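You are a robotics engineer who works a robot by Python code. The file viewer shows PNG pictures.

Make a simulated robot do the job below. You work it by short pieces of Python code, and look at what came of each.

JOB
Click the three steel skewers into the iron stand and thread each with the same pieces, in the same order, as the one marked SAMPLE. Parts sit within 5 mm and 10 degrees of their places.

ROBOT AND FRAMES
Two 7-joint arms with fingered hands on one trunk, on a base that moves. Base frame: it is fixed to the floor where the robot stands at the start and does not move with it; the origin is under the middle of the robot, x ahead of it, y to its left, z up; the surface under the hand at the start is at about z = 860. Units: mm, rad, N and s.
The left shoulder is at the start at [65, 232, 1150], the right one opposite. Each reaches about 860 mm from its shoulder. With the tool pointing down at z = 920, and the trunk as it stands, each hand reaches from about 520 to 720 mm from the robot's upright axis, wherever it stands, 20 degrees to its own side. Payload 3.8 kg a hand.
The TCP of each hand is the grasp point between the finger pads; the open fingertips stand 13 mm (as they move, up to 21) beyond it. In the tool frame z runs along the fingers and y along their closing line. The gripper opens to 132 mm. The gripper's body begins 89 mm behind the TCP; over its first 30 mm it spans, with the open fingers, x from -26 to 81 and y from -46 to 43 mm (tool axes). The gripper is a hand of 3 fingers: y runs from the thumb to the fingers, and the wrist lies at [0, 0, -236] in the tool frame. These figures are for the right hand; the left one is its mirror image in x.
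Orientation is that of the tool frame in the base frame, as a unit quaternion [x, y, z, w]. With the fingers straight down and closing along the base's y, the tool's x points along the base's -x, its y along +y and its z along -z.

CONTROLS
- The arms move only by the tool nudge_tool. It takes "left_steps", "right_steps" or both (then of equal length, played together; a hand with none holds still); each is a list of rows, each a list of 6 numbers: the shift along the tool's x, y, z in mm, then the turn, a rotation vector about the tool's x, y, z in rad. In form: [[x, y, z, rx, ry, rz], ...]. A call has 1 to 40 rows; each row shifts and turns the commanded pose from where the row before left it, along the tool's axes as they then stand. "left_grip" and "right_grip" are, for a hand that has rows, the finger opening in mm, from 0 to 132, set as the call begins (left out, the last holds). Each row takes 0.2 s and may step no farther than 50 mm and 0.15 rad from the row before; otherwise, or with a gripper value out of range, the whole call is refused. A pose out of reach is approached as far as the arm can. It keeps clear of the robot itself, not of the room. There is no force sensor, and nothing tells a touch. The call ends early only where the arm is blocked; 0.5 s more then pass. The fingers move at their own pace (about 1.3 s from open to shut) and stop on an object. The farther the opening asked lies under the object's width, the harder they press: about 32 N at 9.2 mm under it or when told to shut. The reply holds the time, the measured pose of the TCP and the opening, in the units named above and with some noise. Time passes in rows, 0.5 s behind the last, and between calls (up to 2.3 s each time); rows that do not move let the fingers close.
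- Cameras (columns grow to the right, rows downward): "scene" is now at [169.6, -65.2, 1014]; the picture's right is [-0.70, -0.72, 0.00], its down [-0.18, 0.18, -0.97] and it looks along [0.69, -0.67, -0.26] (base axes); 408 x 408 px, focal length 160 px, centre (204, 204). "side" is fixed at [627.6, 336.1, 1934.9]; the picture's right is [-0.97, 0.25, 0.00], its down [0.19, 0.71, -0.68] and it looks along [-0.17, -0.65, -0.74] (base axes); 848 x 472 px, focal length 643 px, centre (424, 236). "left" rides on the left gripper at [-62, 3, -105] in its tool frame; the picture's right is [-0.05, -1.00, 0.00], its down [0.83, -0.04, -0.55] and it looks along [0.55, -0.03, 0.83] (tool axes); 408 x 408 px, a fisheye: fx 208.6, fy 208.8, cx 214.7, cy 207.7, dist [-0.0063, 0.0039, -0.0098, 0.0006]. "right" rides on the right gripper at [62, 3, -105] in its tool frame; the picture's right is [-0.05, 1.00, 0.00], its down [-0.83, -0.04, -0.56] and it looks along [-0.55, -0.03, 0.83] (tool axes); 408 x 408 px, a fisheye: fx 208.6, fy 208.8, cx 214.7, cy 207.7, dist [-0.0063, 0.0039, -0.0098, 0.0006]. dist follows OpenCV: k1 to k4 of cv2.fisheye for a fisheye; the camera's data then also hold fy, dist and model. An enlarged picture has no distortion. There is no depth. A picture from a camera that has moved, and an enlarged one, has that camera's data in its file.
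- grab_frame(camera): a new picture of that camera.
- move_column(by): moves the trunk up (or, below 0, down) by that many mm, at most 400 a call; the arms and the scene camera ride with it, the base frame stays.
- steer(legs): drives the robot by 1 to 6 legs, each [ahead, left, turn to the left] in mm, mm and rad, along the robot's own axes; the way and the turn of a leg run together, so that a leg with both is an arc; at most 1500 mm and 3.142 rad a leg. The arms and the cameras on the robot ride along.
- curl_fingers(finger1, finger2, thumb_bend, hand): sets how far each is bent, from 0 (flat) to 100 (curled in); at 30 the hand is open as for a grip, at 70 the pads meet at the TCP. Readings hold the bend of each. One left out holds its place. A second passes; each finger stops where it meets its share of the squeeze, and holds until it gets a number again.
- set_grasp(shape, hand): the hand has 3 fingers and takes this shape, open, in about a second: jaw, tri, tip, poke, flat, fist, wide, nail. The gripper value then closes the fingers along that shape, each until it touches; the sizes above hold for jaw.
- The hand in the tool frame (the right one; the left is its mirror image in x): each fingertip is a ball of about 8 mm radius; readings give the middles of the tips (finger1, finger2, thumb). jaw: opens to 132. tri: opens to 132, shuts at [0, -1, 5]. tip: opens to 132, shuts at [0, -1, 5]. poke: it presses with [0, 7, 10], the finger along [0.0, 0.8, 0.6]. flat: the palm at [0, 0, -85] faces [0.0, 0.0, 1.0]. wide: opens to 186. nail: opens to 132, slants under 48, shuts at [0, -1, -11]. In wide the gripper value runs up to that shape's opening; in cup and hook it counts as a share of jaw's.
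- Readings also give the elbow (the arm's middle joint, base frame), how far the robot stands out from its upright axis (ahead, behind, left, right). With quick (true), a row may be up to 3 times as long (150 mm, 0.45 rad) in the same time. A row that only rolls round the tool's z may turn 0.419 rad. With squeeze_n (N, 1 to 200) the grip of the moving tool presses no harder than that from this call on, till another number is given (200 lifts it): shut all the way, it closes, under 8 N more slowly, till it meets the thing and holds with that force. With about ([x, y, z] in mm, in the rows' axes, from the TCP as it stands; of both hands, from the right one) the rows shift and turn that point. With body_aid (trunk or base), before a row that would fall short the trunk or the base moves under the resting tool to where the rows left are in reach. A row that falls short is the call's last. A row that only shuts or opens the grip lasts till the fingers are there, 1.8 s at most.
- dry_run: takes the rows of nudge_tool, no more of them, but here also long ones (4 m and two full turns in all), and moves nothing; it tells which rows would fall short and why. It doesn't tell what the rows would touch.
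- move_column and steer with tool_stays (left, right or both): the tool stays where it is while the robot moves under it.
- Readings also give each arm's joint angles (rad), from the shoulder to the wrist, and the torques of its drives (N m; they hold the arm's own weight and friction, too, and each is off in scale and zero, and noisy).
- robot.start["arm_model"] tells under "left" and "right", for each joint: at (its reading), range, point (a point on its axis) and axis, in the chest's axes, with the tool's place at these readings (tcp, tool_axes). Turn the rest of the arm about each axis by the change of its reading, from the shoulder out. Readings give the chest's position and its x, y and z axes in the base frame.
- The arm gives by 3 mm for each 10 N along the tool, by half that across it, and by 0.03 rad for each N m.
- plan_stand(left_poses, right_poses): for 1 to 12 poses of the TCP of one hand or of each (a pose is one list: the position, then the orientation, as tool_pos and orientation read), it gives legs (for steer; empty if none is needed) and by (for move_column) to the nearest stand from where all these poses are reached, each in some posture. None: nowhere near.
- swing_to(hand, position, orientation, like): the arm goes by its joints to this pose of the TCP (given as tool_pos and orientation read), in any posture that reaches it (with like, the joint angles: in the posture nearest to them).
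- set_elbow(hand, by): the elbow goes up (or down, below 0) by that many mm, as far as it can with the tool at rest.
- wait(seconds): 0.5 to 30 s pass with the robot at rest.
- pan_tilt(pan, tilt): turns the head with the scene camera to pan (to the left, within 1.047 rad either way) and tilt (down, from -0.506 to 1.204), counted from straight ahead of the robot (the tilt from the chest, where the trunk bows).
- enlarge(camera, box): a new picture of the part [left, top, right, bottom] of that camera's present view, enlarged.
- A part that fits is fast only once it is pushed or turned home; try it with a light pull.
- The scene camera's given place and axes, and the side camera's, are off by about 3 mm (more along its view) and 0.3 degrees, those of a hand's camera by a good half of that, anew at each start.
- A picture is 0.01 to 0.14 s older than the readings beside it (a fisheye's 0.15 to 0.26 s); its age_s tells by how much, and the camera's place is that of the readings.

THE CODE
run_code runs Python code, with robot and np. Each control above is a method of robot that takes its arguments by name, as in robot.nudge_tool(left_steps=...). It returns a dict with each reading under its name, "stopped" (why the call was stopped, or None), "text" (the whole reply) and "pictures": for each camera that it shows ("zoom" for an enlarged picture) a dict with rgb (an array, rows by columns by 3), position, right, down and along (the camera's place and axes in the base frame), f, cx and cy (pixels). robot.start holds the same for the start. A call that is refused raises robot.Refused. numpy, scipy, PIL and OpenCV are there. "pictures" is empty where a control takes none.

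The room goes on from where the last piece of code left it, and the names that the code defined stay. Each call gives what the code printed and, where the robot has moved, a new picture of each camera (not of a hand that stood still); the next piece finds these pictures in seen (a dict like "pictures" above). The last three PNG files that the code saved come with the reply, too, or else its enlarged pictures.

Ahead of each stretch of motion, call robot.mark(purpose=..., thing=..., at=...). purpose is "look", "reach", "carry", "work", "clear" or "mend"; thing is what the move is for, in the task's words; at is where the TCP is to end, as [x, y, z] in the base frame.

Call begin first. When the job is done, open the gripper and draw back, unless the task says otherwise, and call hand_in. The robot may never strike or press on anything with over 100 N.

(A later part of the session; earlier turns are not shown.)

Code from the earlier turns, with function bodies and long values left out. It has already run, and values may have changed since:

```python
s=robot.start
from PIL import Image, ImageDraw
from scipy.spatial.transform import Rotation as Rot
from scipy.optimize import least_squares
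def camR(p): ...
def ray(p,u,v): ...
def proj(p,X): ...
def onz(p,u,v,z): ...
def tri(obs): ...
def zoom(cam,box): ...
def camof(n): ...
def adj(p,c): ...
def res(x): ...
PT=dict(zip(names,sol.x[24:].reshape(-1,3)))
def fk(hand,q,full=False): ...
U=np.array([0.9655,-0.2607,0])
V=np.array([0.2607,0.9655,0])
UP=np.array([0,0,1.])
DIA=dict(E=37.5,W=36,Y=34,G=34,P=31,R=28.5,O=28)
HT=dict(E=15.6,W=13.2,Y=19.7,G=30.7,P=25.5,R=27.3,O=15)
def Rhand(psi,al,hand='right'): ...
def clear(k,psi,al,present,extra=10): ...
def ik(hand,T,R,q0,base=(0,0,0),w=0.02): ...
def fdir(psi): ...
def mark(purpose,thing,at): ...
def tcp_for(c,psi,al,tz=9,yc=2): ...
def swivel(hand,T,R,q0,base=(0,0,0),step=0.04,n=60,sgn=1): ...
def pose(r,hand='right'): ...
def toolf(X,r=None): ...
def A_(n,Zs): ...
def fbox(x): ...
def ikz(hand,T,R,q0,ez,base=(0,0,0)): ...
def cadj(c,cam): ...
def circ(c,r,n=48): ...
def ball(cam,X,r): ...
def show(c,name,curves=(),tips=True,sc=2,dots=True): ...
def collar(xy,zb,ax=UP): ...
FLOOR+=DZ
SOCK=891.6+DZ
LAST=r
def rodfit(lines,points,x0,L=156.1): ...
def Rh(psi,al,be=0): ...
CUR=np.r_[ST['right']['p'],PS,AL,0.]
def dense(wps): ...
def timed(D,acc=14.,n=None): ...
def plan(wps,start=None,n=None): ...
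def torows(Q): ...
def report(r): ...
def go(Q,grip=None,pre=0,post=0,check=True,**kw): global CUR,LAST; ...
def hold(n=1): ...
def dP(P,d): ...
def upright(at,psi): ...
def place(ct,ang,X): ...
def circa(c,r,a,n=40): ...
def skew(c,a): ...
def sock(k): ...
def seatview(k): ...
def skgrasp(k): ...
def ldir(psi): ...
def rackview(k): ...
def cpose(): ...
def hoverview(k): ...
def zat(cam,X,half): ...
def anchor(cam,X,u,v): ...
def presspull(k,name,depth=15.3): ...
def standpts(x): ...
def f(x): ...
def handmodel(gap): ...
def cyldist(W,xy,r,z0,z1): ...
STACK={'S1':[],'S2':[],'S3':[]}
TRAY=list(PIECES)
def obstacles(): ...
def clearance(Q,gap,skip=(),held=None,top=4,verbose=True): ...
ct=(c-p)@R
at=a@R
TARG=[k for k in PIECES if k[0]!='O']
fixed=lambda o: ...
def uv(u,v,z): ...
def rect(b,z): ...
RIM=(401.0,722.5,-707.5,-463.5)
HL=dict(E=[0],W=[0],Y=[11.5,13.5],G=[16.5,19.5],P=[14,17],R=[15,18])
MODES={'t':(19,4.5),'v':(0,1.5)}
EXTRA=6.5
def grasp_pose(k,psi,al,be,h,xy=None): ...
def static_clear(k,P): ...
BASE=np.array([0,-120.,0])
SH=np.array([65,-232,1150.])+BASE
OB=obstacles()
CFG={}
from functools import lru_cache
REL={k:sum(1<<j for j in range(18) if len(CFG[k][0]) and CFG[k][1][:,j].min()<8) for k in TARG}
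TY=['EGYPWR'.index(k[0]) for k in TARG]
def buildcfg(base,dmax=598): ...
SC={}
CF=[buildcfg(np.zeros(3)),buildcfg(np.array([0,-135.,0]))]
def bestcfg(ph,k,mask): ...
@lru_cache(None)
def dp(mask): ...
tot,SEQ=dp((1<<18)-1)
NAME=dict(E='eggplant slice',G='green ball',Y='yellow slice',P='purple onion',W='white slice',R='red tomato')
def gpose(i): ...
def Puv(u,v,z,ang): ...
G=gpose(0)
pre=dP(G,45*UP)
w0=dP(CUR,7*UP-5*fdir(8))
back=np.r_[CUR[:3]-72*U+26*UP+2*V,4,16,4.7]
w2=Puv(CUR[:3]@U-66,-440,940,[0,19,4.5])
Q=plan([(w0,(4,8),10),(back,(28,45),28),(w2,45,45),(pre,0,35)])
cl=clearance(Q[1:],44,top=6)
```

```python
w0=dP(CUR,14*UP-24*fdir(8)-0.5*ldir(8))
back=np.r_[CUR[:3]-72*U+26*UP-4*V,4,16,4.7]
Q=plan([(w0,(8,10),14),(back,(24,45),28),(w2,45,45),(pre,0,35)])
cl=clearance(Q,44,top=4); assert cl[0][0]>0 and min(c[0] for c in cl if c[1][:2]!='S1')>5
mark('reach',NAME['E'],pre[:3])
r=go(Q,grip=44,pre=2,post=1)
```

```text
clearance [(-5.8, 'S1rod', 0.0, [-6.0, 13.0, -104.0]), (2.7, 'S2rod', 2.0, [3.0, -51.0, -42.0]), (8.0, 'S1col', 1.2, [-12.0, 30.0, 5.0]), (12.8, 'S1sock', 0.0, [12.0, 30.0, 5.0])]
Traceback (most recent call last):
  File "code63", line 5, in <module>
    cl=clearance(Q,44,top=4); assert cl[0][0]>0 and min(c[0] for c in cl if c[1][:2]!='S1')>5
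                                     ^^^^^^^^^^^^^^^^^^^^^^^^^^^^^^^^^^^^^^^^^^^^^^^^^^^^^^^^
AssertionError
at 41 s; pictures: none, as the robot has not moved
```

```python
w0=dP(CUR,12*UP-22*fdir(8)+3*ldir(8))
Q=plan([(w0,(8,10),14),(back,(24,45),28),(w2,45,45),(pre,0,35)])
cl=clearance(Q,37,top=4); assert min(c[0] for c in cl if c[1]!='S1rod')>5
cl=clearance(Q[2:],37,top=2); assert cl[0][0]>2
mark('reach',NAME['E'],pre[:3])
r=go(Q,grip=37,pre=2,post=1)
```

```text
clearance [(-5.8, 'S1rod', 0.0, [-6.0, 13.0, -104.0]), (4.9, 'S1col', 0.0, [12.0, 26.0, 5.0]), (7.2, 'S2rod', 1.9, [3.0, -49.0, -42.0]), (10.5, 'S1sock', 0.0, [12.0, 26.0, 5.0])]
Traceback (most recent call last):
  File "code64", line 4, in <module>
    cl=clearance(Q,37,top=4); assert min(c[0] for c in cl if c[1]!='S1rod')>5
                                     ^^^^^^^^^^^^^^^^^^^^^^^^^^^^^^^^^^^^^^^^
AssertionError
at 41 s; pictures: none, as the robot has not moved
```

```python
cl=clearance(Q[2:],37,top=3); assert cl[0][0]>2
mark('reach',NAME['E'],pre[:3])
r=go(Q,grip=37,pre=2,post=1)
```

```text
clearance [(0.4, 'S1rod', 0.0, [-40.0, 0.0, -108.0]), (7.2, 'S2rod', 0.0, [3.0, -49.0, -42.0]), (9.3, 'S1col', 0.0, [-12.0, 26.0, 5.0])]
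Traceback (most recent call last):
  File "code65", line 2, in <module>
    cl=clearance(Q[2:],37,top=3); assert cl[0][0]>2
                                         ^^^^^^^^^^
AssertionError
at 41 s; pictures: none, as the robot has not moved
```

```python
mark('reach',NAME['E'],pre[:3])
r=go(Q,grip=37,pre=2,post=1)
```

```text
16 rows t 45.1 stop None pos [303.1, -625.0, 926.0] err [-1.13  0.54 -0.04] rot [0.11 0.11 0.2 ] gap 37.5
   q [1.468, 2.361, -1.681, 1.775, -0.897, 0.864, 1.07] elbow [-17.0, -521.4, 1263.4] tips [[11.1, 26.6, 5.1], [-12.6, 26.4, 5.0], [0.0, -27.9, 3.1]] tq [-0.1, 6.45, 6.08, -2.12, 0.1, -0.32, -0.08]
at 45 s; pictures: scene, right, side
```

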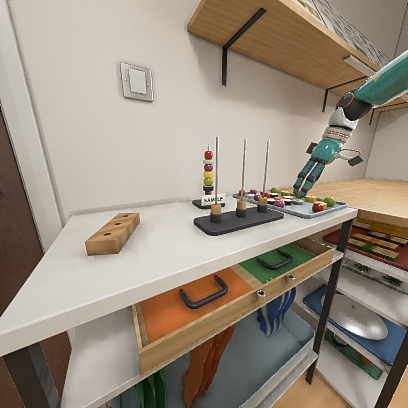

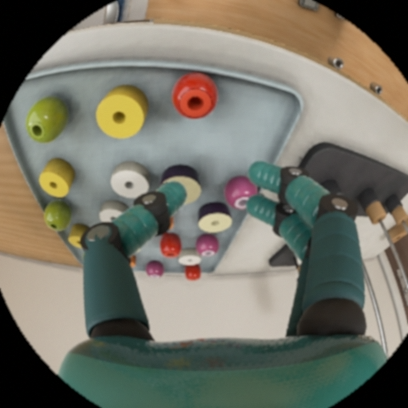

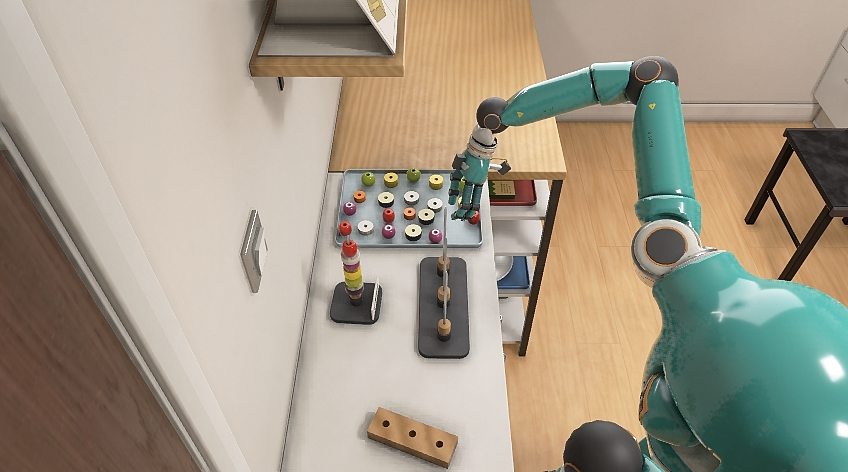

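```python
def piececv(keys=None): return [circ(PT[k],DIA[k[0]]/2 if k[0] in'EWYO' else 4.7,20) for k in (keys or TRAY)]
ZT={'side':zat('side',np.array([385,-690,870.]),44),'sc':cadj(zoom('scene',[255,165,345,235]),'scene'),'r':zoom('right',[95,130,275,290])}
show(ZT['side'],'o_side',piececv(),sc=1,tips=False); show(ZT['sc'],'o_sc',piececv(),sc=2,tips=False); show(ZT['r'],'o_r',piececv(),sc=2)
```

```text
at 45 s; pictures: o_side.png, o_sc.png, o_r.png
```

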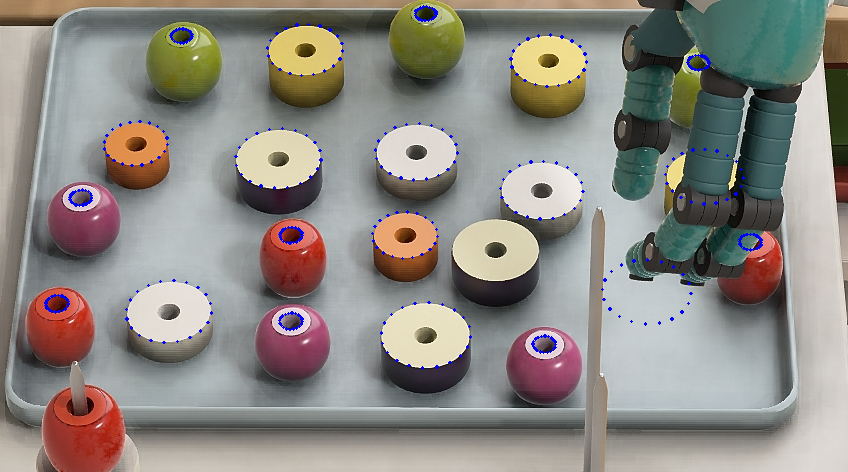

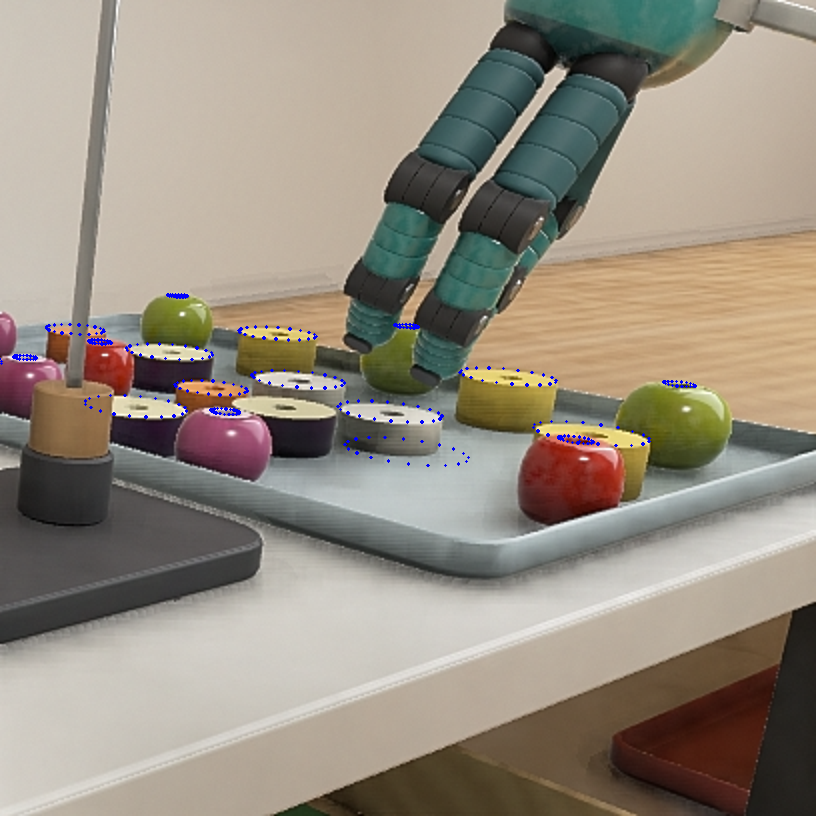

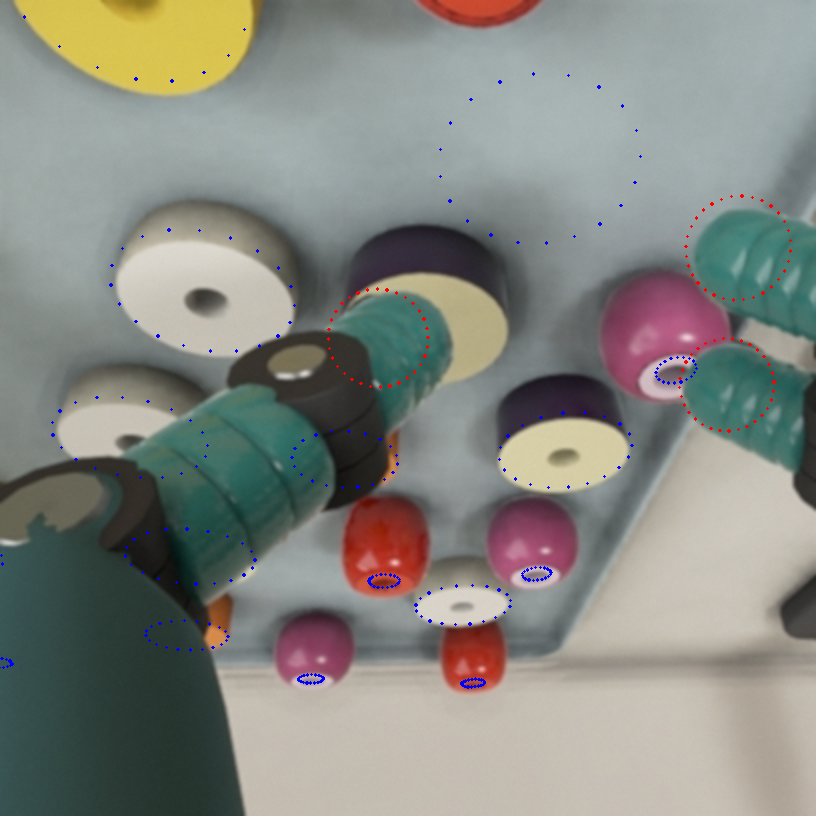

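```python
X,e=tri([(ZT['side'],495,250),(ZT['sc'],286/2,407/2)]); print(X,e,onz(ZT['side'],495,250,PT['E2'][2]))
PT['E2']=onz(ZT['side'],495,250,PT['E2'][2])
for o in('O2','W2','E3','P3'): print(o,np.linalg.norm((PT[o]-PT['E2'])[:2])-DIA['E']/2-DIA[o[0]]/2)
OB=obstacles(); SC={}; CF=[buildcfg(np.zeros(3)),buildcfg(np.array([0,-135.,0]))]
dp.cache_clear(); tot,SEQ=dp((1<<18)-1); print(tot)
for x in SEQ: print(x)
for k in('E2','E3'):
    rows,M,F,C=CF[0][k]; print(k,[(r_[1],round(float(min(f_,m_.min())),1)) for r_,m_,f_ in zip(rows,M,F)])
```

```text
[ 360.58 -665.66  879.81] [0.67 0.67] [ 361.37 -664.37  880.56]
O2 7.274967054982575
W2 7.352511820253376
E3 20.295706099965287
P3 33.161494819717305
5.469763036488306
('E2', ('t', 10, 0, 517), 7.4, 'S1')
('G3', ('t', 0, 16.5, 539), 5.4, 'S1')
('Y2', ('t', 0, 11.5, 582), 5.5, 'S1')
('P3', ('v', 95, 17, 473), 5.5, 'S1')
('W2', ('v', 0, 0, 543), 20.1, 'S1')
('R2', ('t', 50, 18, 498), 4.8, 'S1')
('E3', ('t', 50, 0, 448), 6.4, 'S2')
('G1', ('t', 0, 16.5, 570), 6.8, 'S2')
('Y3', ('t', -10, 11.5, 343), 8.0, 'S2')
('P2', ('t', 35, 14, 474), 4.6, 'S2')
('W1', ('v', 35, 0, 491), 9.1, 'S2')
('R3', ('v', 0, 15, 575), 5.1, 'S2')
('E1', ('t', 30, 0, 536), 8.3, 'S3')
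('G2', ('t', 50, 16.5, 570), 7.3, 'S3')
('Y1', ('t', 30, 11.5, 573), 6.7, 'S3')
('P1', ('v', 0, 14, 594), 8.1, 'S3')
('W3', ('v', 25, 0, 538), 8.6, 'S3')
('R1', ('v', 0, 15, 501), 23.1, 'S3')
E2 [(-45, -10.8), (-40, -10.8), (-35, -10.8), (-30, -10.8), (-25, -8.9), (-20, -7.3), (-15, -6.5), (-10, -3.8), (-5, -0.9), (0, 2.0), (5, 5.0), (10, 7.4), (15, 6.3), (20, 4.5), (25, 1.8), (30, -0.9), (35, -3.5), (40, -6.1), (45, -8.8), (50, -10.5), (55, -12.1), (60, -12.6), (65, -12.6), (70, -11.5), (75, -9.7), (80, -9.1)]
E3 [(-45, -5.3), (-40, -5.6), (-35, -5.3), (-30, -5.1), (-25, -4.8), (-20, -4.2), (-15, -3.4), (-10, -2.4), (-5, -1.6), (0, -0.5), (5, 0.1), (10, -0.7), (15, -4.2), (20, -7.3), (25, -10.1), (30, -12.0), (35, -12.6), (40, -11.9), (45, -9.9), (50, -8.4), (55, -6.3), (60, -3.6), (65, -3.7), (70, -4.6), (75, -6.1), (80, -7.1), (85, -8.3), (90, -8.4), (95, -7.4), (100, -5.4), (105, -5.3)]
at 45 s; pictures: none, as the robot has not moved
```

```python
from scipy.ndimage import map_coordinates, gaussian_filter
p,R=cpose(); pm,Rm=pose(LAST)
MR0=Rm.T@camR(ZT['r']); MP0=np.array([61.3,3.2,-105.2])
pts={'W2':(205,301),'E3':(563,457),'W3':(462,606),'R1':(384,582),'P2':(535,577),'P3':(673,377),'P1':(312,682),'R3':(472,686)}
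tp=[(745,260),(735,393),(400,340)]
def mkcam(c,p,R,MP,MR):
    q=dict(c); q['position']=p+R@MP; W=R@MR; q['right'],q['down'],q['along']=W.T; return q
def f(x):
    MP=MP0+x[:3]*1.7; MR=Rot.from_rotvec(x[3:6]*0.004).as_matrix()@MR0
    pp=(p+pm)/2+x[6:9]*1.0; RR=Rot.from_rotvec(x[9:12]*0.002).as_matrix()@R
    c=mkcam(ZT['r'],pp,RR,MP,MR); r=list(x)
    for k,uvv in pts.items(): r+=list((proj(c,PT[k])*2-uvv)/3)
    for t,uvv in zip([[12,26.8,5.2],[-12,26.8,5.2],[0,-27.2,3.5]],tp): r+=list((proj(c,pp+RR@np.array(t))*2-uvv)/6)
    return np.array(r)
so=least_squares(f,np.zeros(12)); MP=MP0+so.x[:3]*1.7; MR=Rot.from_rotvec(so.x[3:6]*0.004).as_matrix()@MR0
print(MP,np.degrees(so.x[3:6]*0.004),'pose',so.x[6:9],so.fun[12:].round(1))
def estpose():
    p,R=cpose(); pm,Rm=pose(LAST); return p*0.6+pm*0.4,R
def hzoom(X,half):
    p,R=estpose(); full=mkcam(s['pictures']['right'],p,R,MP,MR); u,v=proj(full,X)
    u=min(max(u,half),408-half); v=min(max(v,half),408-half)
    return mkcam(zoom('right',[u-half,v-half,u+half,v+half]),p,R,MP,MR)
TOPR=dict(E=18.7,W=18,Y=17,O=14,G=7.6,P=8.4,R=9.0)
def edgescore(c,Cs,rad,a=UP,n=48):
    if '_g' not in c:
        im=c['rgb'].astype(float); c['_g']=[(gaussian_filter(im[...,i],1.3,order=(0,1)),gaussian_filter(im[...,i],1.3,order=(1,0))) for i in range(3)]
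    e1=np.cross(a,[0,1,0]); e1/=np.linalg.norm(e1); e2=np.cross(a,e1); t=np.arange(n)*2*np.pi/n; ring=np.outer(np.cos(t),e1)+np.outer(np.sin(t),e2); tot=0
    for r_,w in rad:
        uvv=proj(c,(Cs[:,None,:]+r_*ring).reshape(-1,3)).reshape(len(Cs),n,2); tg=np.roll(uvv,-1,1)-np.roll(uvv,1,1); nn=np.stack([tg[...,1],-tg[...,0]],-1); nn/=np.linalg.norm(nn,axis=-1,keepdims=True)
        co=[uvv[...,1]-.5,uvv[...,0]-.5]
        g=np.sqrt(sum((map_coordinates(gx,co,order=1)*nn[...,0]+map_coordinates(gy,co,order=1)*nn[...,1])**2 for gx,gy in c['_g']))
        tot=tot+w*np.sqrt(np.minimum(g,25)).mean(1)
    return tot
def findtop(c,X,t,rng=6,a=UP):
    best=np.array(X,float); e1=np.cross([0,1,0],a); e1/=np.linalg.norm(e1); e2=np.cross(a,e1)
    for rg_,st in((rng,0.5),(0.6,0.15)):
        g=np.arange(-rg_,rg_+1e-6,st); Cs=best+np.array([i*e1+j*e2 for i in g for j in g])
        sc_=edgescore(c,Cs,[(4.6,1),(TOPR[t],1 if t in'EWYO' else 0.7)],a); best=Cs[sc_.argmax()]
        if st==0.5: med=np.median(sc_)
    return best,sc_.max()/med
for k in('W2','E3','P3','R2','Y3','G3','Y2','R1','P2'):
    c=hzoom(PT[k],36); X,q_=findtop(c,PT[k],k[0]); X2,q2=findtop(ZT['side'],PT[k],k[0]); print(k,'hand',(X-PT[k])[:2],round(q_,1),' side',(X2-PT[k])[:2],round(q2,1))
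Image.new('RGB',(8,8)).save('blank.png')
```

```text
[  62.19    1.94 -105.66] [-0.02  0.04 -0.15] pose [-0.02  1.64  0.04] [ 0.2  0.1  0.5 -0.2  0.3  0.6 -0.1  0.7  0.2 -0.   0.4 -0.3 -0.3 -0.6  0.3 -0.4 -0.2 -0.8 -0.4 -0.3 -1.4  1.2]
W2 hand [ 0.5  -1.85] 2.6  side [0.2  0.85] 3.0
E3 hand [ 0.5  -2.15] 3.4  side [ 0.   -0.15] 3.0
P3 hand [ 0.6  -1.85] 1.8  side [0.   0.15] 1.6
R2 hand [ 1.5  -1.65] 2.2  side [-5.35  2.5 ] 1.5
Y3 hand [ 1.35 -1.15] 3.2  side [ 3.4 -5.6] 1.4
G3 hand [ 1.5  -1.15] 1.5  side [0.5  0.65] 1.5
Y2 hand [ 1.35 -1.35] 2.8  side [0.  0.3] 2.8
R1 hand [ 1.3  -1.65] 1.7  side [-0.5   0.15] 1.6
P2 hand [ 0. -2.] 1.7  side [0. 0.] 1.5
at 45 s; pictures: blank.png
```

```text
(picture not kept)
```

```python
TOFF=np.array([0.9,-1.7,0])
def montage(items,name='m',size=400):
    ims=[]
    for c,curves,tips in items:
        show(c,'tmp_',curves,tips=False,sc=2); im=Image.open('tmp_.png'); W,H=im.size
        if W>H: im=im.crop(((W-H)//2,0,(W+H)//2,H))
        ims.append(im.resize((size,size),Image.LANCZOS))
    import os; os.remove('tmp_.png')
    M=Image.new('RGB',(size*len(ims),size))
    for i,im in enumerate(ims): M.paste(im,(i*size,0))
    M.save(name+'.png')
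def show(c,name,curves=(),tips=True,sc=2):
    im=Image.fromarray(c['rgb']).resize((c['rgb'].shape[1]*sc,c['rgb'].shape[0]*sc),Image.BICUBIC); d=ImageDraw.Draw(im)
    for X in curves:
        for u,v in np.atleast_2d(proj(c,X))*sc: d.ellipse([u-2,v-2,u+2,v+2],fill=(0,60,255))
    im.save(name+'.png')
def topcv(X,t,a=UP): return [circa(X,4.6,a,12),circa(X,TOPR[t],a,24)]
def measure_piece(k):
    X0=PT[k]+TOFF; c=hzoom(X0,42); X,q_=findtop(c,X0,k[0]); print(k,'found at offset',(X-X0)[:2],'quality %.1f'%q_)
    return X,q_,c
def descend(i,X):
    k,(m,psi,h,_),cl,S=SEQ[i]; G=grasp_pose(k,psi,*MODES[m],h,xy=X)
    Q=plan([(np.r_[G[:2],G[2]+26,G[3:]],(6,6),16),(G,0,11)])
    mark('reach',NAME[k[0]],G[:3]); return go(Q,post=1)
i=0; k=SEQ[i][0]; G=dP(gpose(i),TOFF); pre=dP(G,40*UP)
Q=plan([(pre,0,35)]); cl=clearance(Q,44,top=2); assert cl[0][0]>5
mark('reach',NAME[k[0]],G[:3]); r=go(Q,grip=DIA['E']+EXTRA,post=1)
X,q_,c1=measure_piece(k); assert q_>1.6 and np.linalg.norm((X-PT[k]-TOFF)[:2])<3
r=descend(i,X); PX=X
c2=hzoom(X,60); c3=zat('scene',X,17); c4=zat('side',X,24)
montage([(c1,topcv(X,k[0]),0),(c2,topcv(X,k[0]),0),(c3,[],0),(c4,[],0)])
```

```text
clearance [(27.2, 'P3', 3.4, [12.0, 30.0, 5.0]), (27.8, 'E2', 5.0, [12.0, 30.0, 5.0])]
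6 rows t 46.6 stop None pos [362.7, -667.6, 921.8] err [1.58 0.   0.76] rot [0.31 0.12 0.24] gap 44.7
   q [1.518, 2.117, -1.703, 1.398, -0.777, 1.016, 0.775] elbow [54.3, -542.4, 1237.6] tips [[12.4, 29.7, 4.5], [-11.5, 29.5, 4.5], [-0.1, -31.1, 4.1]] tq [2.99, 7.75, 6.0, -2.58, 0.2, -0.24, -0.09]
E2 found at offset [0.65 0.65] quality 3.4
5 rows t 47.8 stop None pos [362.1, -666.5, 881.7] err [0.33 0.45 0.66] rot [ 0.1  -0.13  0.19] gap 44.7
   q [1.478, 2.068, -1.785, 1.398, -0.702, 0.901, 0.71] elbow [64.2, -547.0, 1231.1] tips [[12.4, 29.7, 4.5], [-11.5, 29.5, 4.5], [-0.1, -31.1, 4.1]] tq [2.38, 7.43, 5.13, -2.45, 0.14, -0.08, -0.12]
at 48 s; pictures: scene, right, side, m.png
```

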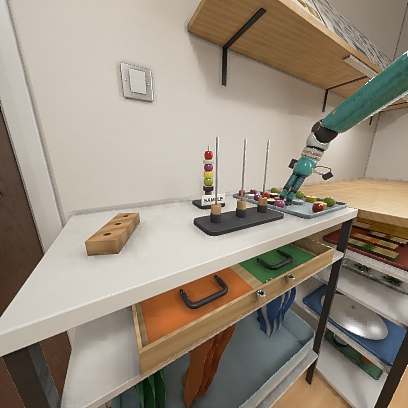

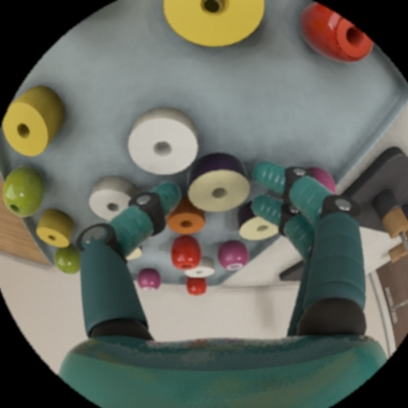

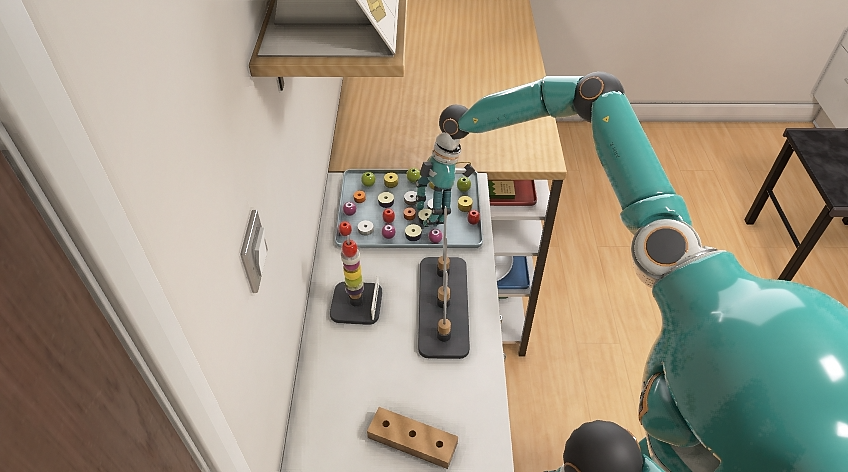

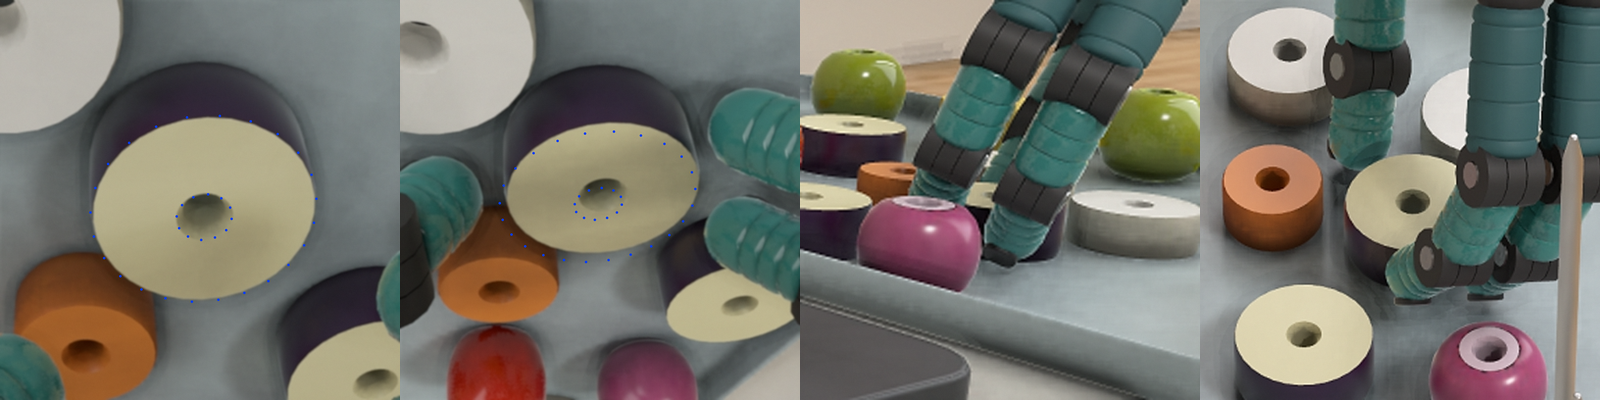

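```python
r=go(hold(),grip=0,squeeze_n=8); print(r['right_bend'])
c2=hzoom(X,60); c3=zat('scene',X,17); c4=zat('side',X,24)
montage([(c2,topcv(X,k[0]),0),(c3,[],0),(c4,[],0)])
```

```text
1 rows t 48.9 stop None pos [361.8, -666.3, 881.6] err [0.03 0.65 0.56] rot [ 0.1  -0.13  0.19] gap 30.8
   q [1.478, 2.068, -1.784, 1.4, -0.703, 0.901, 0.712] elbow [64.2, -547.0, 1231.1] tips [[12.7, 22.6, 5.0], [-11.9, 22.3, 4.7], [0.3, -26.0, 3.7]] tq [2.98, 7.44, 4.89, -2.78, 0.32, -0.1, -0.19]
[61.0, 62.0, 60.0]
at 49 s; pictures: scene, right, side, m.png
```

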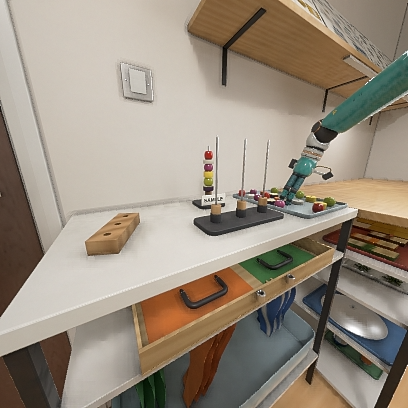

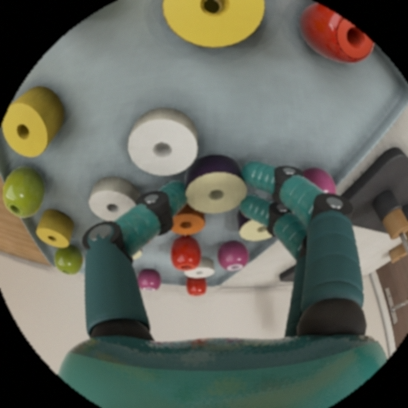

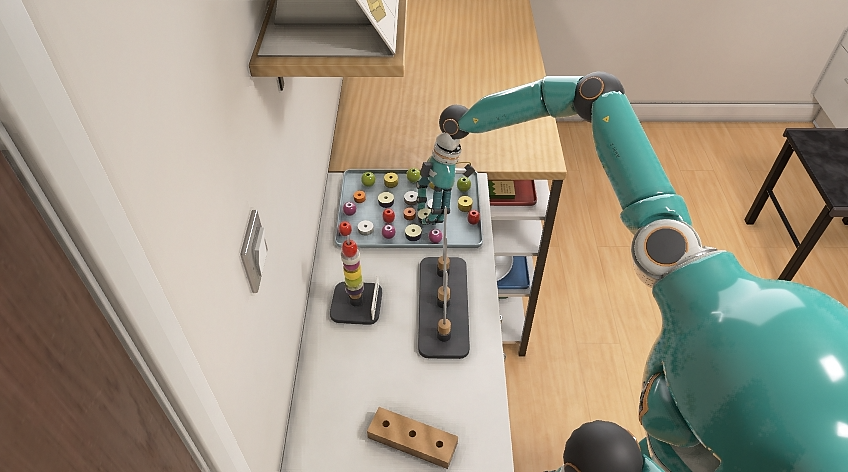

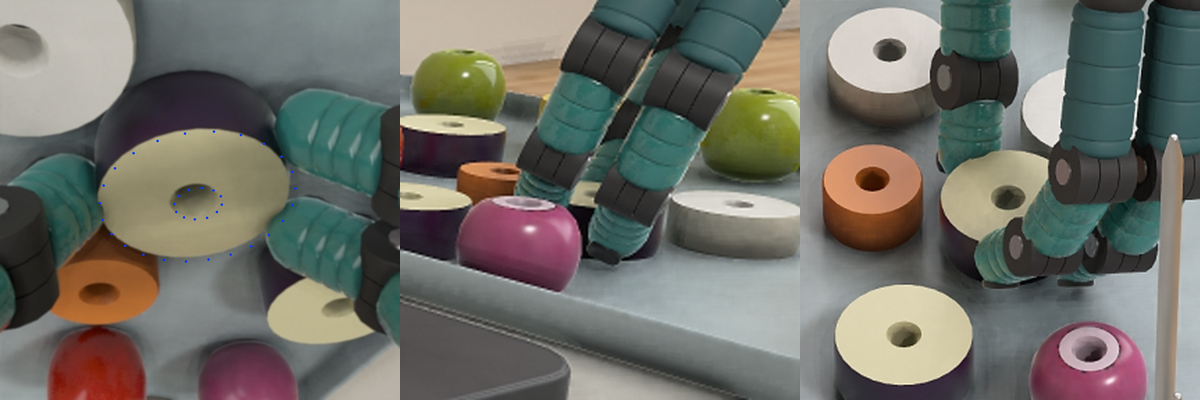

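```python
TIPZ=SOCK+176.6
def tipX(S): return np.array([PT[S][0],PT[S][1],TIPZ])
def heldmodel(ct,at,t):
    r_=min(HT[t]/2,DIA[t]/2); cen=ct-at*HT[t]/2
    return np.array([np.r_[x,r_] for x in circa(cen,max(DIA[t]/2-r_,0.1),at,8)])
def carry(i,X,psi,run=True,hov=8):
    global ct,at
    k,cfg,_,S=SEQ[i]; t=k[0]; p,R=cpose(); ct=(X-p)@R; at=UP@R
    if k in TRAY: TRAY.remove(k)
    ang=np.array([psi,CUR[4],CUR[5]]); Ph=place(ct-at*HT[t],ang,tipX(S)+hov*UP)
    d=(Ph-CUR)[:3]*[1,1,0]; L=np.linalg.norm(d); d/=L
    best=None
    for fr in np.arange(0.7,-0.01,-0.05):
        top=np.r_[CUR[:2]+d[:2]*L*fr,Ph[2]+9,CUR[3:]+(ang-CUR[3:])*max(0.5,fr)]
        Q=plan([(dP(CUR,42*UP),(14,30),20),(top,(70,70),45),(dP(Ph,7*UP),(25,5),40),(Ph,0,12)])
        cl=clearance(Q,DIA[t],held=heldmodel(ct,at,t),verbose=False); far=[c for c in cl if c[1] not in TRAY and c[1]!=S+'rod']
        own=clearance(Q[:-2],DIA[t],held=heldmodel(ct,at,t),verbose=False); own=[c for c in own if c[1]==S+'rod'][0]
        if far[0][0]>11 and own[0]>7.5: best=Q; break
    print('carry fr %.2f'%fr,far[:2],own,[c for c in cl if c[1] in TRAY][:1]); assert best is not None
    if run:
        mark('carry',NAME[t],Ph[:3]); return go(best,post=1)
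    return best
def hoverlook(i):
    k,cfg,_,S=SEQ[i]; t=k[0]; p,R=estpose(); X0=p+R@ct; a=R@at
    c1=hzoom(X0-12*UP,58); X,q_=findtop(c1,X0,t,a=a); T=tipX(S); rod=[T-np.outer(np.linspace(0,40,6),UP)]
    c2=zat('scene',T+8*UP,18); c3=zat('side',T+12*UP,20)
    print('held top',X-X0,'q %.1f'%q_,' top-tip',X-T)
    axis=[X-np.outer([0,HT[t]],a)]
    montage([(c1,topcv(X,t,a)+rod,0),(c2,rod+[circa(X-a*HT[t],TOPR[t],a,24)]+axis,0),(c3,rod+topcv(X,t,a),0)],size=500)
    return X,(c1,c2,c3)
r=carry(0,X,8); XH,CH=hoverlook(0)
```

```text
carry fr 0.30 [(14.3, 'S3rod', 8.5, [12.0, 27.0, 5.0]), (15.7, 'S2rod', 11.5, [12.0, 1.0, 5.0])] (17.9, 'S1rod', 13.0, [2.0, 12.0, 9.0]) [(5.5, 'O2', 0.0, [-6.0, -7.0, 10.0])]
16 rows t 52.2 stop None pos [409.8, -342.0, 1095.0] err [0.09 0.59 0.83] rot [-0.17  0.08  0.17] gap 30.8
   q [1.63, 1.951, -0.826, 2.133, -1.173, 1.456, 2.149] elbow [104.4, -538.0, 1242.3] tips [[11.9, 22.0, 4.8], [-11.9, 20.8, 4.3], [0.5, -24.1, 3.6]] tq [5.26, 5.17, 5.45, -3.07, -0.01, -0.43, -0.19]
held top [-0.85 -0.65  0.  ] q 2.7  top-tip [-0.81 -0.42 23.93]
at 52 s; pictures: scene, right, side, m.png
```

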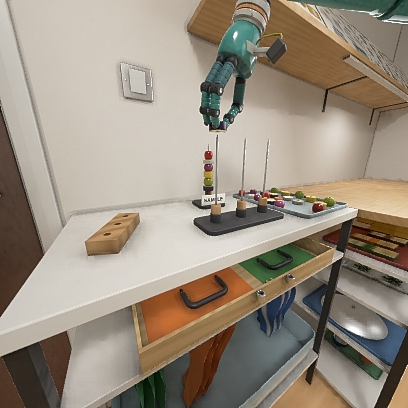

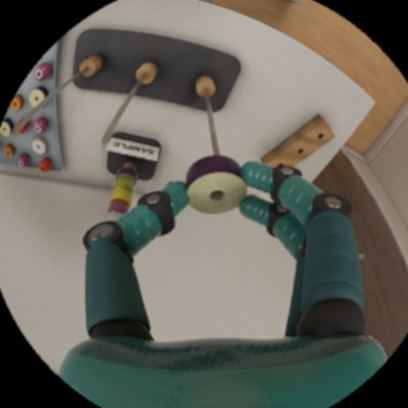

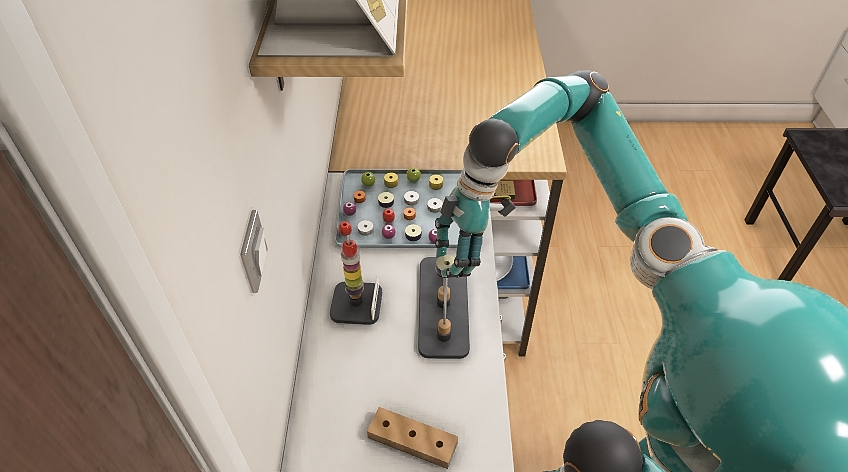

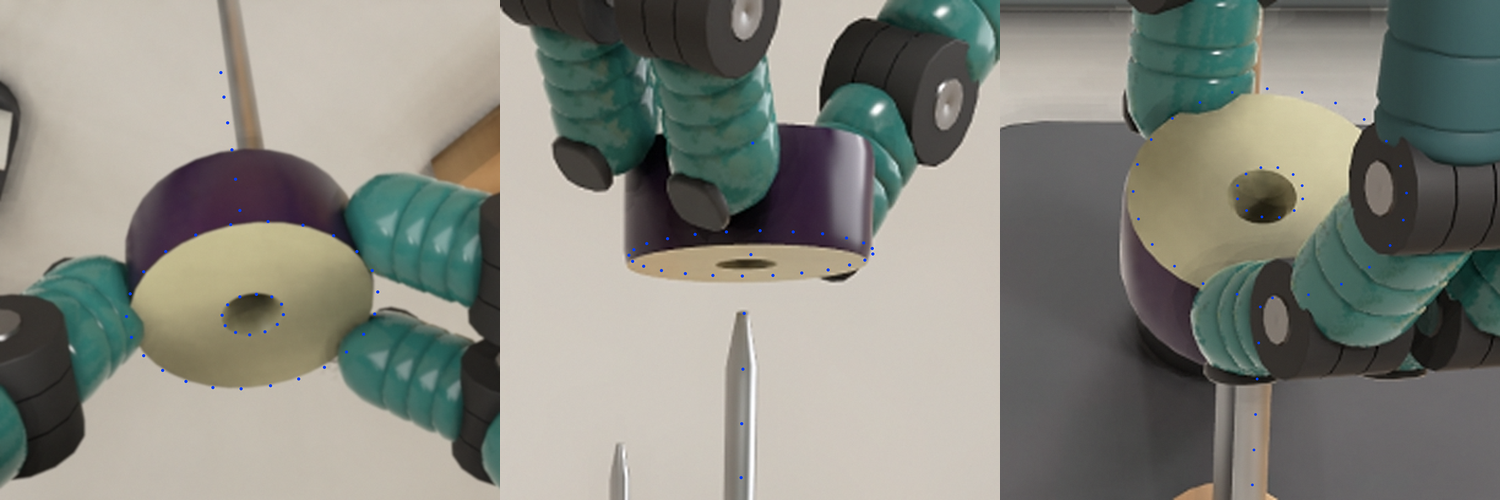

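```python
r=robot.wait(seconds=0.5); LAST=r; report(r); XH,CH=hoverlook(0)
```

```text
t 52.7 stop None pos [409.9, -342.2, 1094.9] err [0.19 0.39 0.73] rot [-0.06  0.2   0.2 ] gap 30.8
   q [1.628, 1.953, -0.826, 2.133, -1.171, 1.454, 2.145] elbow [100.9, -541.3, 1242.5] tips [[11.9, 22.0, 4.8], [-11.9, 20.8, 4.3], [0.5, -24.1, 3.6]] tq [5.49, 4.73, 5.9, -2.53, -0.08, -0.32, -0.12]
held top [-0.85 -0.65  0.  ] q 2.7  top-tip [-0.77 -0.5  23.89]
at 53 s; pictures: scene, side, m.png
```

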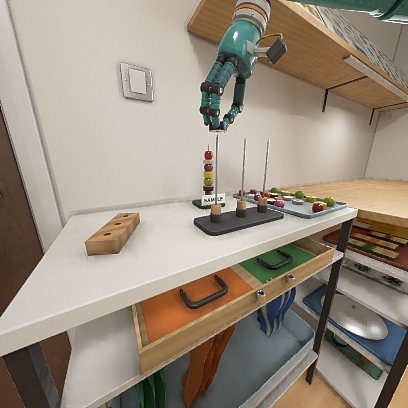

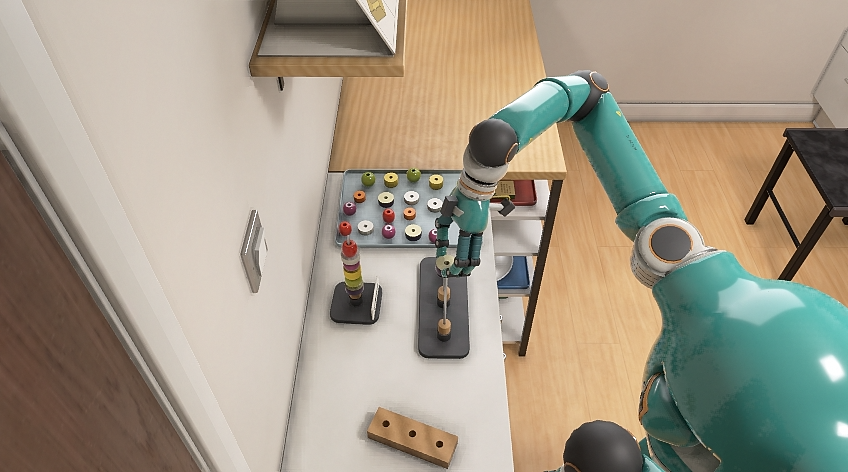

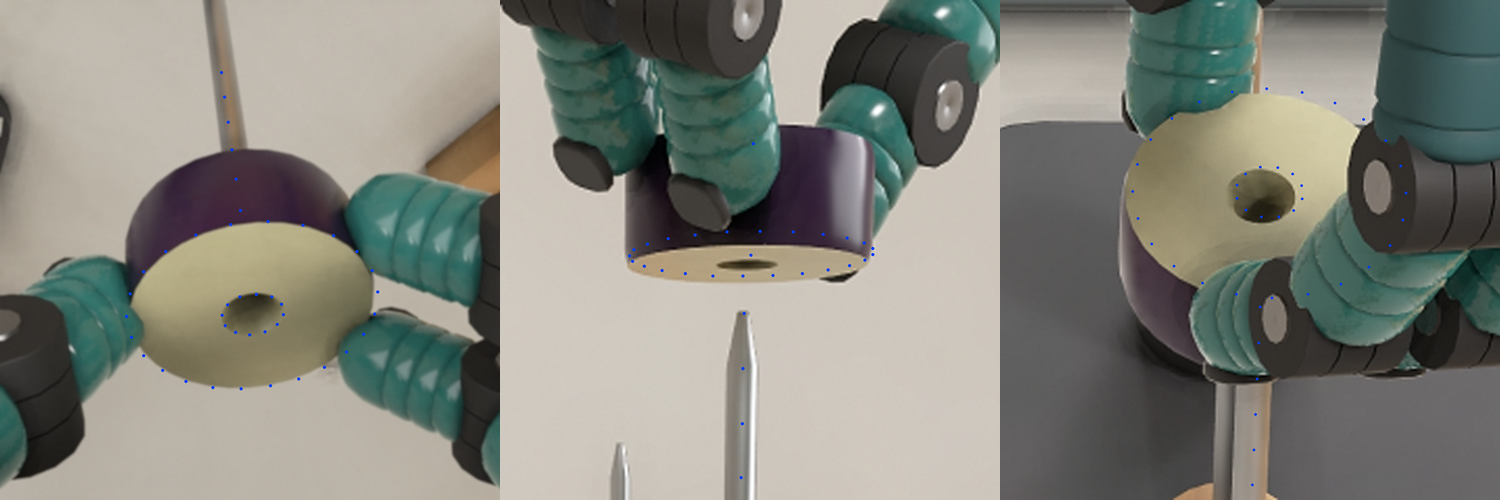

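```python
def stacktop(S): return SOCK+20.5+sum(HT[x[0]] for x in STACK[S])
def lower(i,X,dxy=(0,0),psi=None,gapz=2.0):
    k,cfg,_,S=SEQ[i]; t=k[0]; p,R=estpose(); c_t=(X-p)@R; T=tipX(S)+[dxy[0],dxy[1],0]
    ang=CUR[3:].copy(); a2=ang.copy()
    if psi is not None: a2[0]=psi
    cb=c_t-at*HT[t]
    P1=place(cb,ang,T+3*UP); P2=place(cb,ang,T-9*UP); P3=place(cb,a2,[T[0],T[1],stacktop(S)+gapz+8]); P4=dP(P3,-8*UP)
    Q=plan([(P1,0,7),(P2,0,7),(P3,0,22),(P4,0,8)])
    cl=clearance(Q,DIA[t],skip=[S+'rod',S+'col',S+'sock']+[S+x for x in STACK[S]],top=2); assert cl[0][0]>4
    mark('carry',NAME[t]+' down the skewer',P4[:3]); r=go(Q); STACK[S].append(k); return r
def stackview(S,z=None):
    X=np.array([PT[S][0],PT[S][1],z or stacktop(S)]); return zat('scene',X,22)
r=lower(0,XH,dxy=(0.3,0),psi=0)
montage([(hzoom(np.array([*PT['S1'][:2],stacktop('S1')]),60),[],0),(stackview('S1'),[],0),(zat('side',tipX('S1')-60*UP,40),[tipX('S1')-np.outer(np.linspace(0,150,8),UP)],0)])
```

```text
clearance [(11.2, 'S2rod', 7.6, [3.0, -49.0, -42.0]), (28.6, 'S2col', 11.0, [3.0, -39.0, -13.0])]
11 rows t 55.3 stop None pos [411.1, -341.5, 932.8] err [0.35 0.38 0.73] rot [0.25 0.33 0.11] gap 30.7
   q [1.312, 1.932, -1.028, 2.34, -1.585, 1.028, 2.45] elbow [114.1, -544.6, 1226.4] tips [[11.9, 22.0, 4.8], [-11.9, 20.8, 4.3], [0.5, -24.1, 3.6]] tq [5.84, 7.09, 5.82, -1.23, -0.23, -0.24, -0.1]
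at 55 s; pictures: scene, right, side, m.png
```

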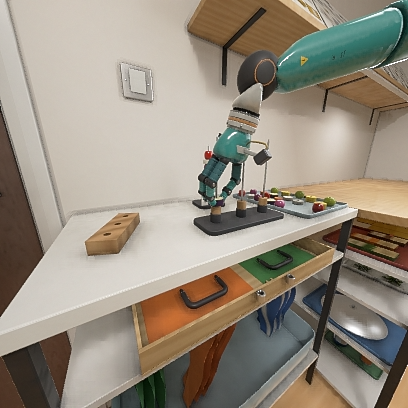

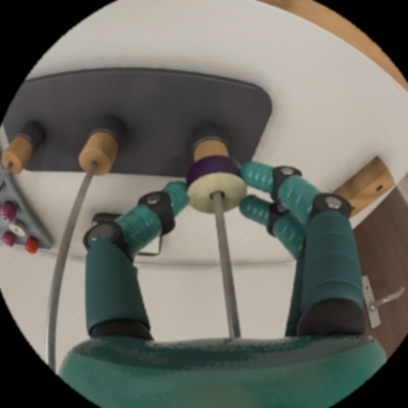

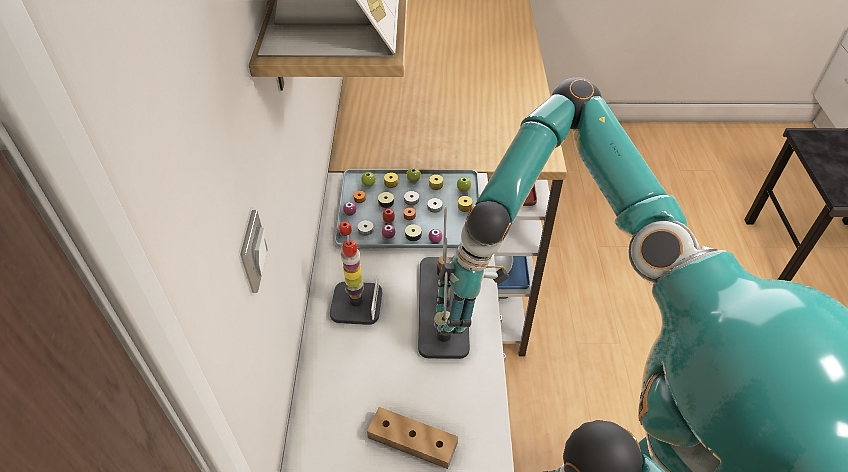

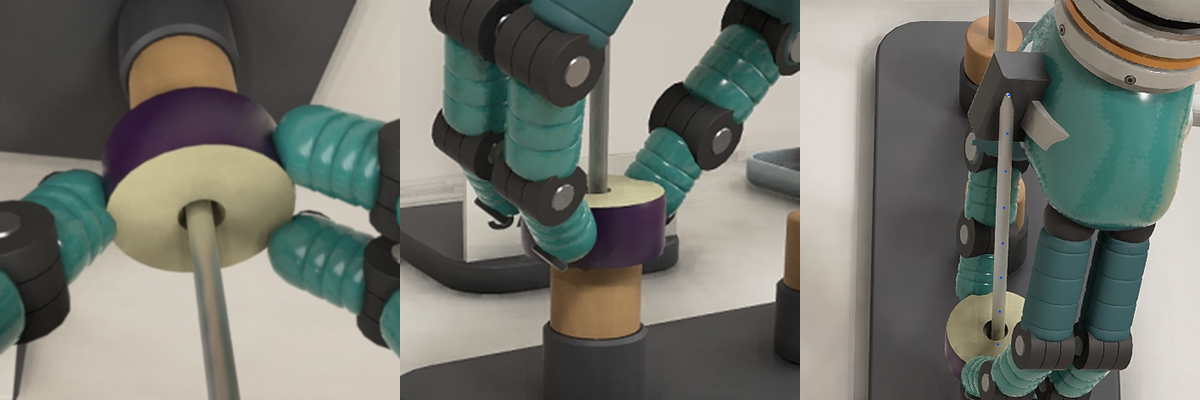

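```python
def plen(Q): return np.linalg.norm(np.diff(Q[:,:3],axis=0),axis=1).sum()
def reach_path(i,gap,Sfrom,target=None):
    k=SEQ[i][0]; G=dP(gpose(i),TOFF); pre=G.copy(); pre[2]=max(G[2]+40,926)
    if target is not None: pre=target
    f=fdir(CUR[3]); l=ldir(CUR[3]); w0=dP(CUR,15*UP-7*f); cands=[]
    own=[Sfrom+'rod',Sfrom+'col',Sfrom+'sock']+[Sfrom+x for x in STACK[Sfrom]]
    for bk in(55,70,85,100):
        for lf in(4,14):
            w1=dP(CUR,20*UP-bk*f+lf*l); w1[3:]+=(pre[3:]-CUR[3:])*0.08
            for du,vv in((None,None),(0,-420),(-15,-440),(-30,-450),(0,-460)):
                wp=[(w0,(7,12),15),(w1,(24,45),28)]
                if du is not None:
                    if vv>w1[:3]@V-40: continue
                    fr=(w1[:3]@V-vv)/(w1[:3]@V-pre[:3]@V); fr=min(fr,0.8)
                    w2=np.r_[uv(w1[:3]@U+du,vv,max(940,w1[2]+(pre[2]-w1[2])*fr)),w1[3:]+(pre[3:]-w1[3:])*fr*0.8]; wp.append((w2,45,45))
                wp+=[(dP(pre,10*UP),(35,8),45),(pre,0,16)]
                Q=plan(wp); cands.append((len(Q)+plen(Q)/100,Q))
    cands.sort(key=lambda x:x[0]); best=None
    for c,Q in cands:
        c1=clearance(Q,gap,skip=own,verbose=False)
        if c1[0][0]<7: continue
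        c2=clearance(Q[3:],gap,verbose=False)
        if c2[0][0]<10: continue
        c3=[x for x in clearance(Q[1:4],gap,verbose=False) if x[1] in own and x[1]!=Sfrom+'rod']
        print('reach',c1[:1],c2[:1],c3[:1]); return Q
    raise RuntimeError('no path')
def reach(i):
    k=SEQ[i][0]; kp=SEQ[i-1][0]; gap=max(DIA[k[0]]+EXTRA,DIA[kp[0]]+3)
    Q=reach_path(i,gap,SEQ[i-1][3]); mark('reach',NAME[k[0]],dP(gpose(i),TOFF)[:3])
    r=go(Q,grip=gap,pre=2,post=2); return gap
def descend(i,X,gap=None):
    k,(m,psi,h,_),cl,S=SEQ[i]; G=grasp_pose(k,psi,*MODES[m],h,xy=X); want=DIA[k[0]]+EXTRA
    Q=plan([(np.r_[G[:2],G[2]+26,G[3:]],(6,6),16),(G,0,11)])
    mark('reach',NAME[k[0]],G[:3]); return go(Q,grip=want if gap is not None and gap-want>=3 else None)
i=1; k=SEQ[i][0]; gap=reach(i)
X,q_,c1=measure_piece(k)
montage([(c1,topcv(X,k[0]),0),(stackview('S1'),[],0)])
```

```text
reach [(10.4, 'S2rod', 1.0, [3.0, -50.0, -42.0])] [(18.2, 'G3', 11.0, [12.0, 28.0, 5.0])] [(3.2, 'S1E2', 0.0, [0.0, -28.0, 4.0])]
18 rows t 59.6 stop None pos [247.9, -744.0, 924.2] err [ 0.57 -1.09 -1.8 ] rot [0.25 0.33 0.11] gap 40.1
   q [1.698, 2.285, -1.976, 1.26, -0.723, 1.087, 0.632] elbow [-6.3, -535.8, 1229.9] tips [[11.5, 28.9, 4.8], [-11.6, 27.9, 5.2], [0.4, -29.3, 4.6]] tq [-1.19, 4.05, 5.74, -2.48, 0.17, -0.21, -0.07]
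G3 found at offset [-0.65  1.65] quality 1.8
at 60 s; pictures: scene, right, side, m.png
```

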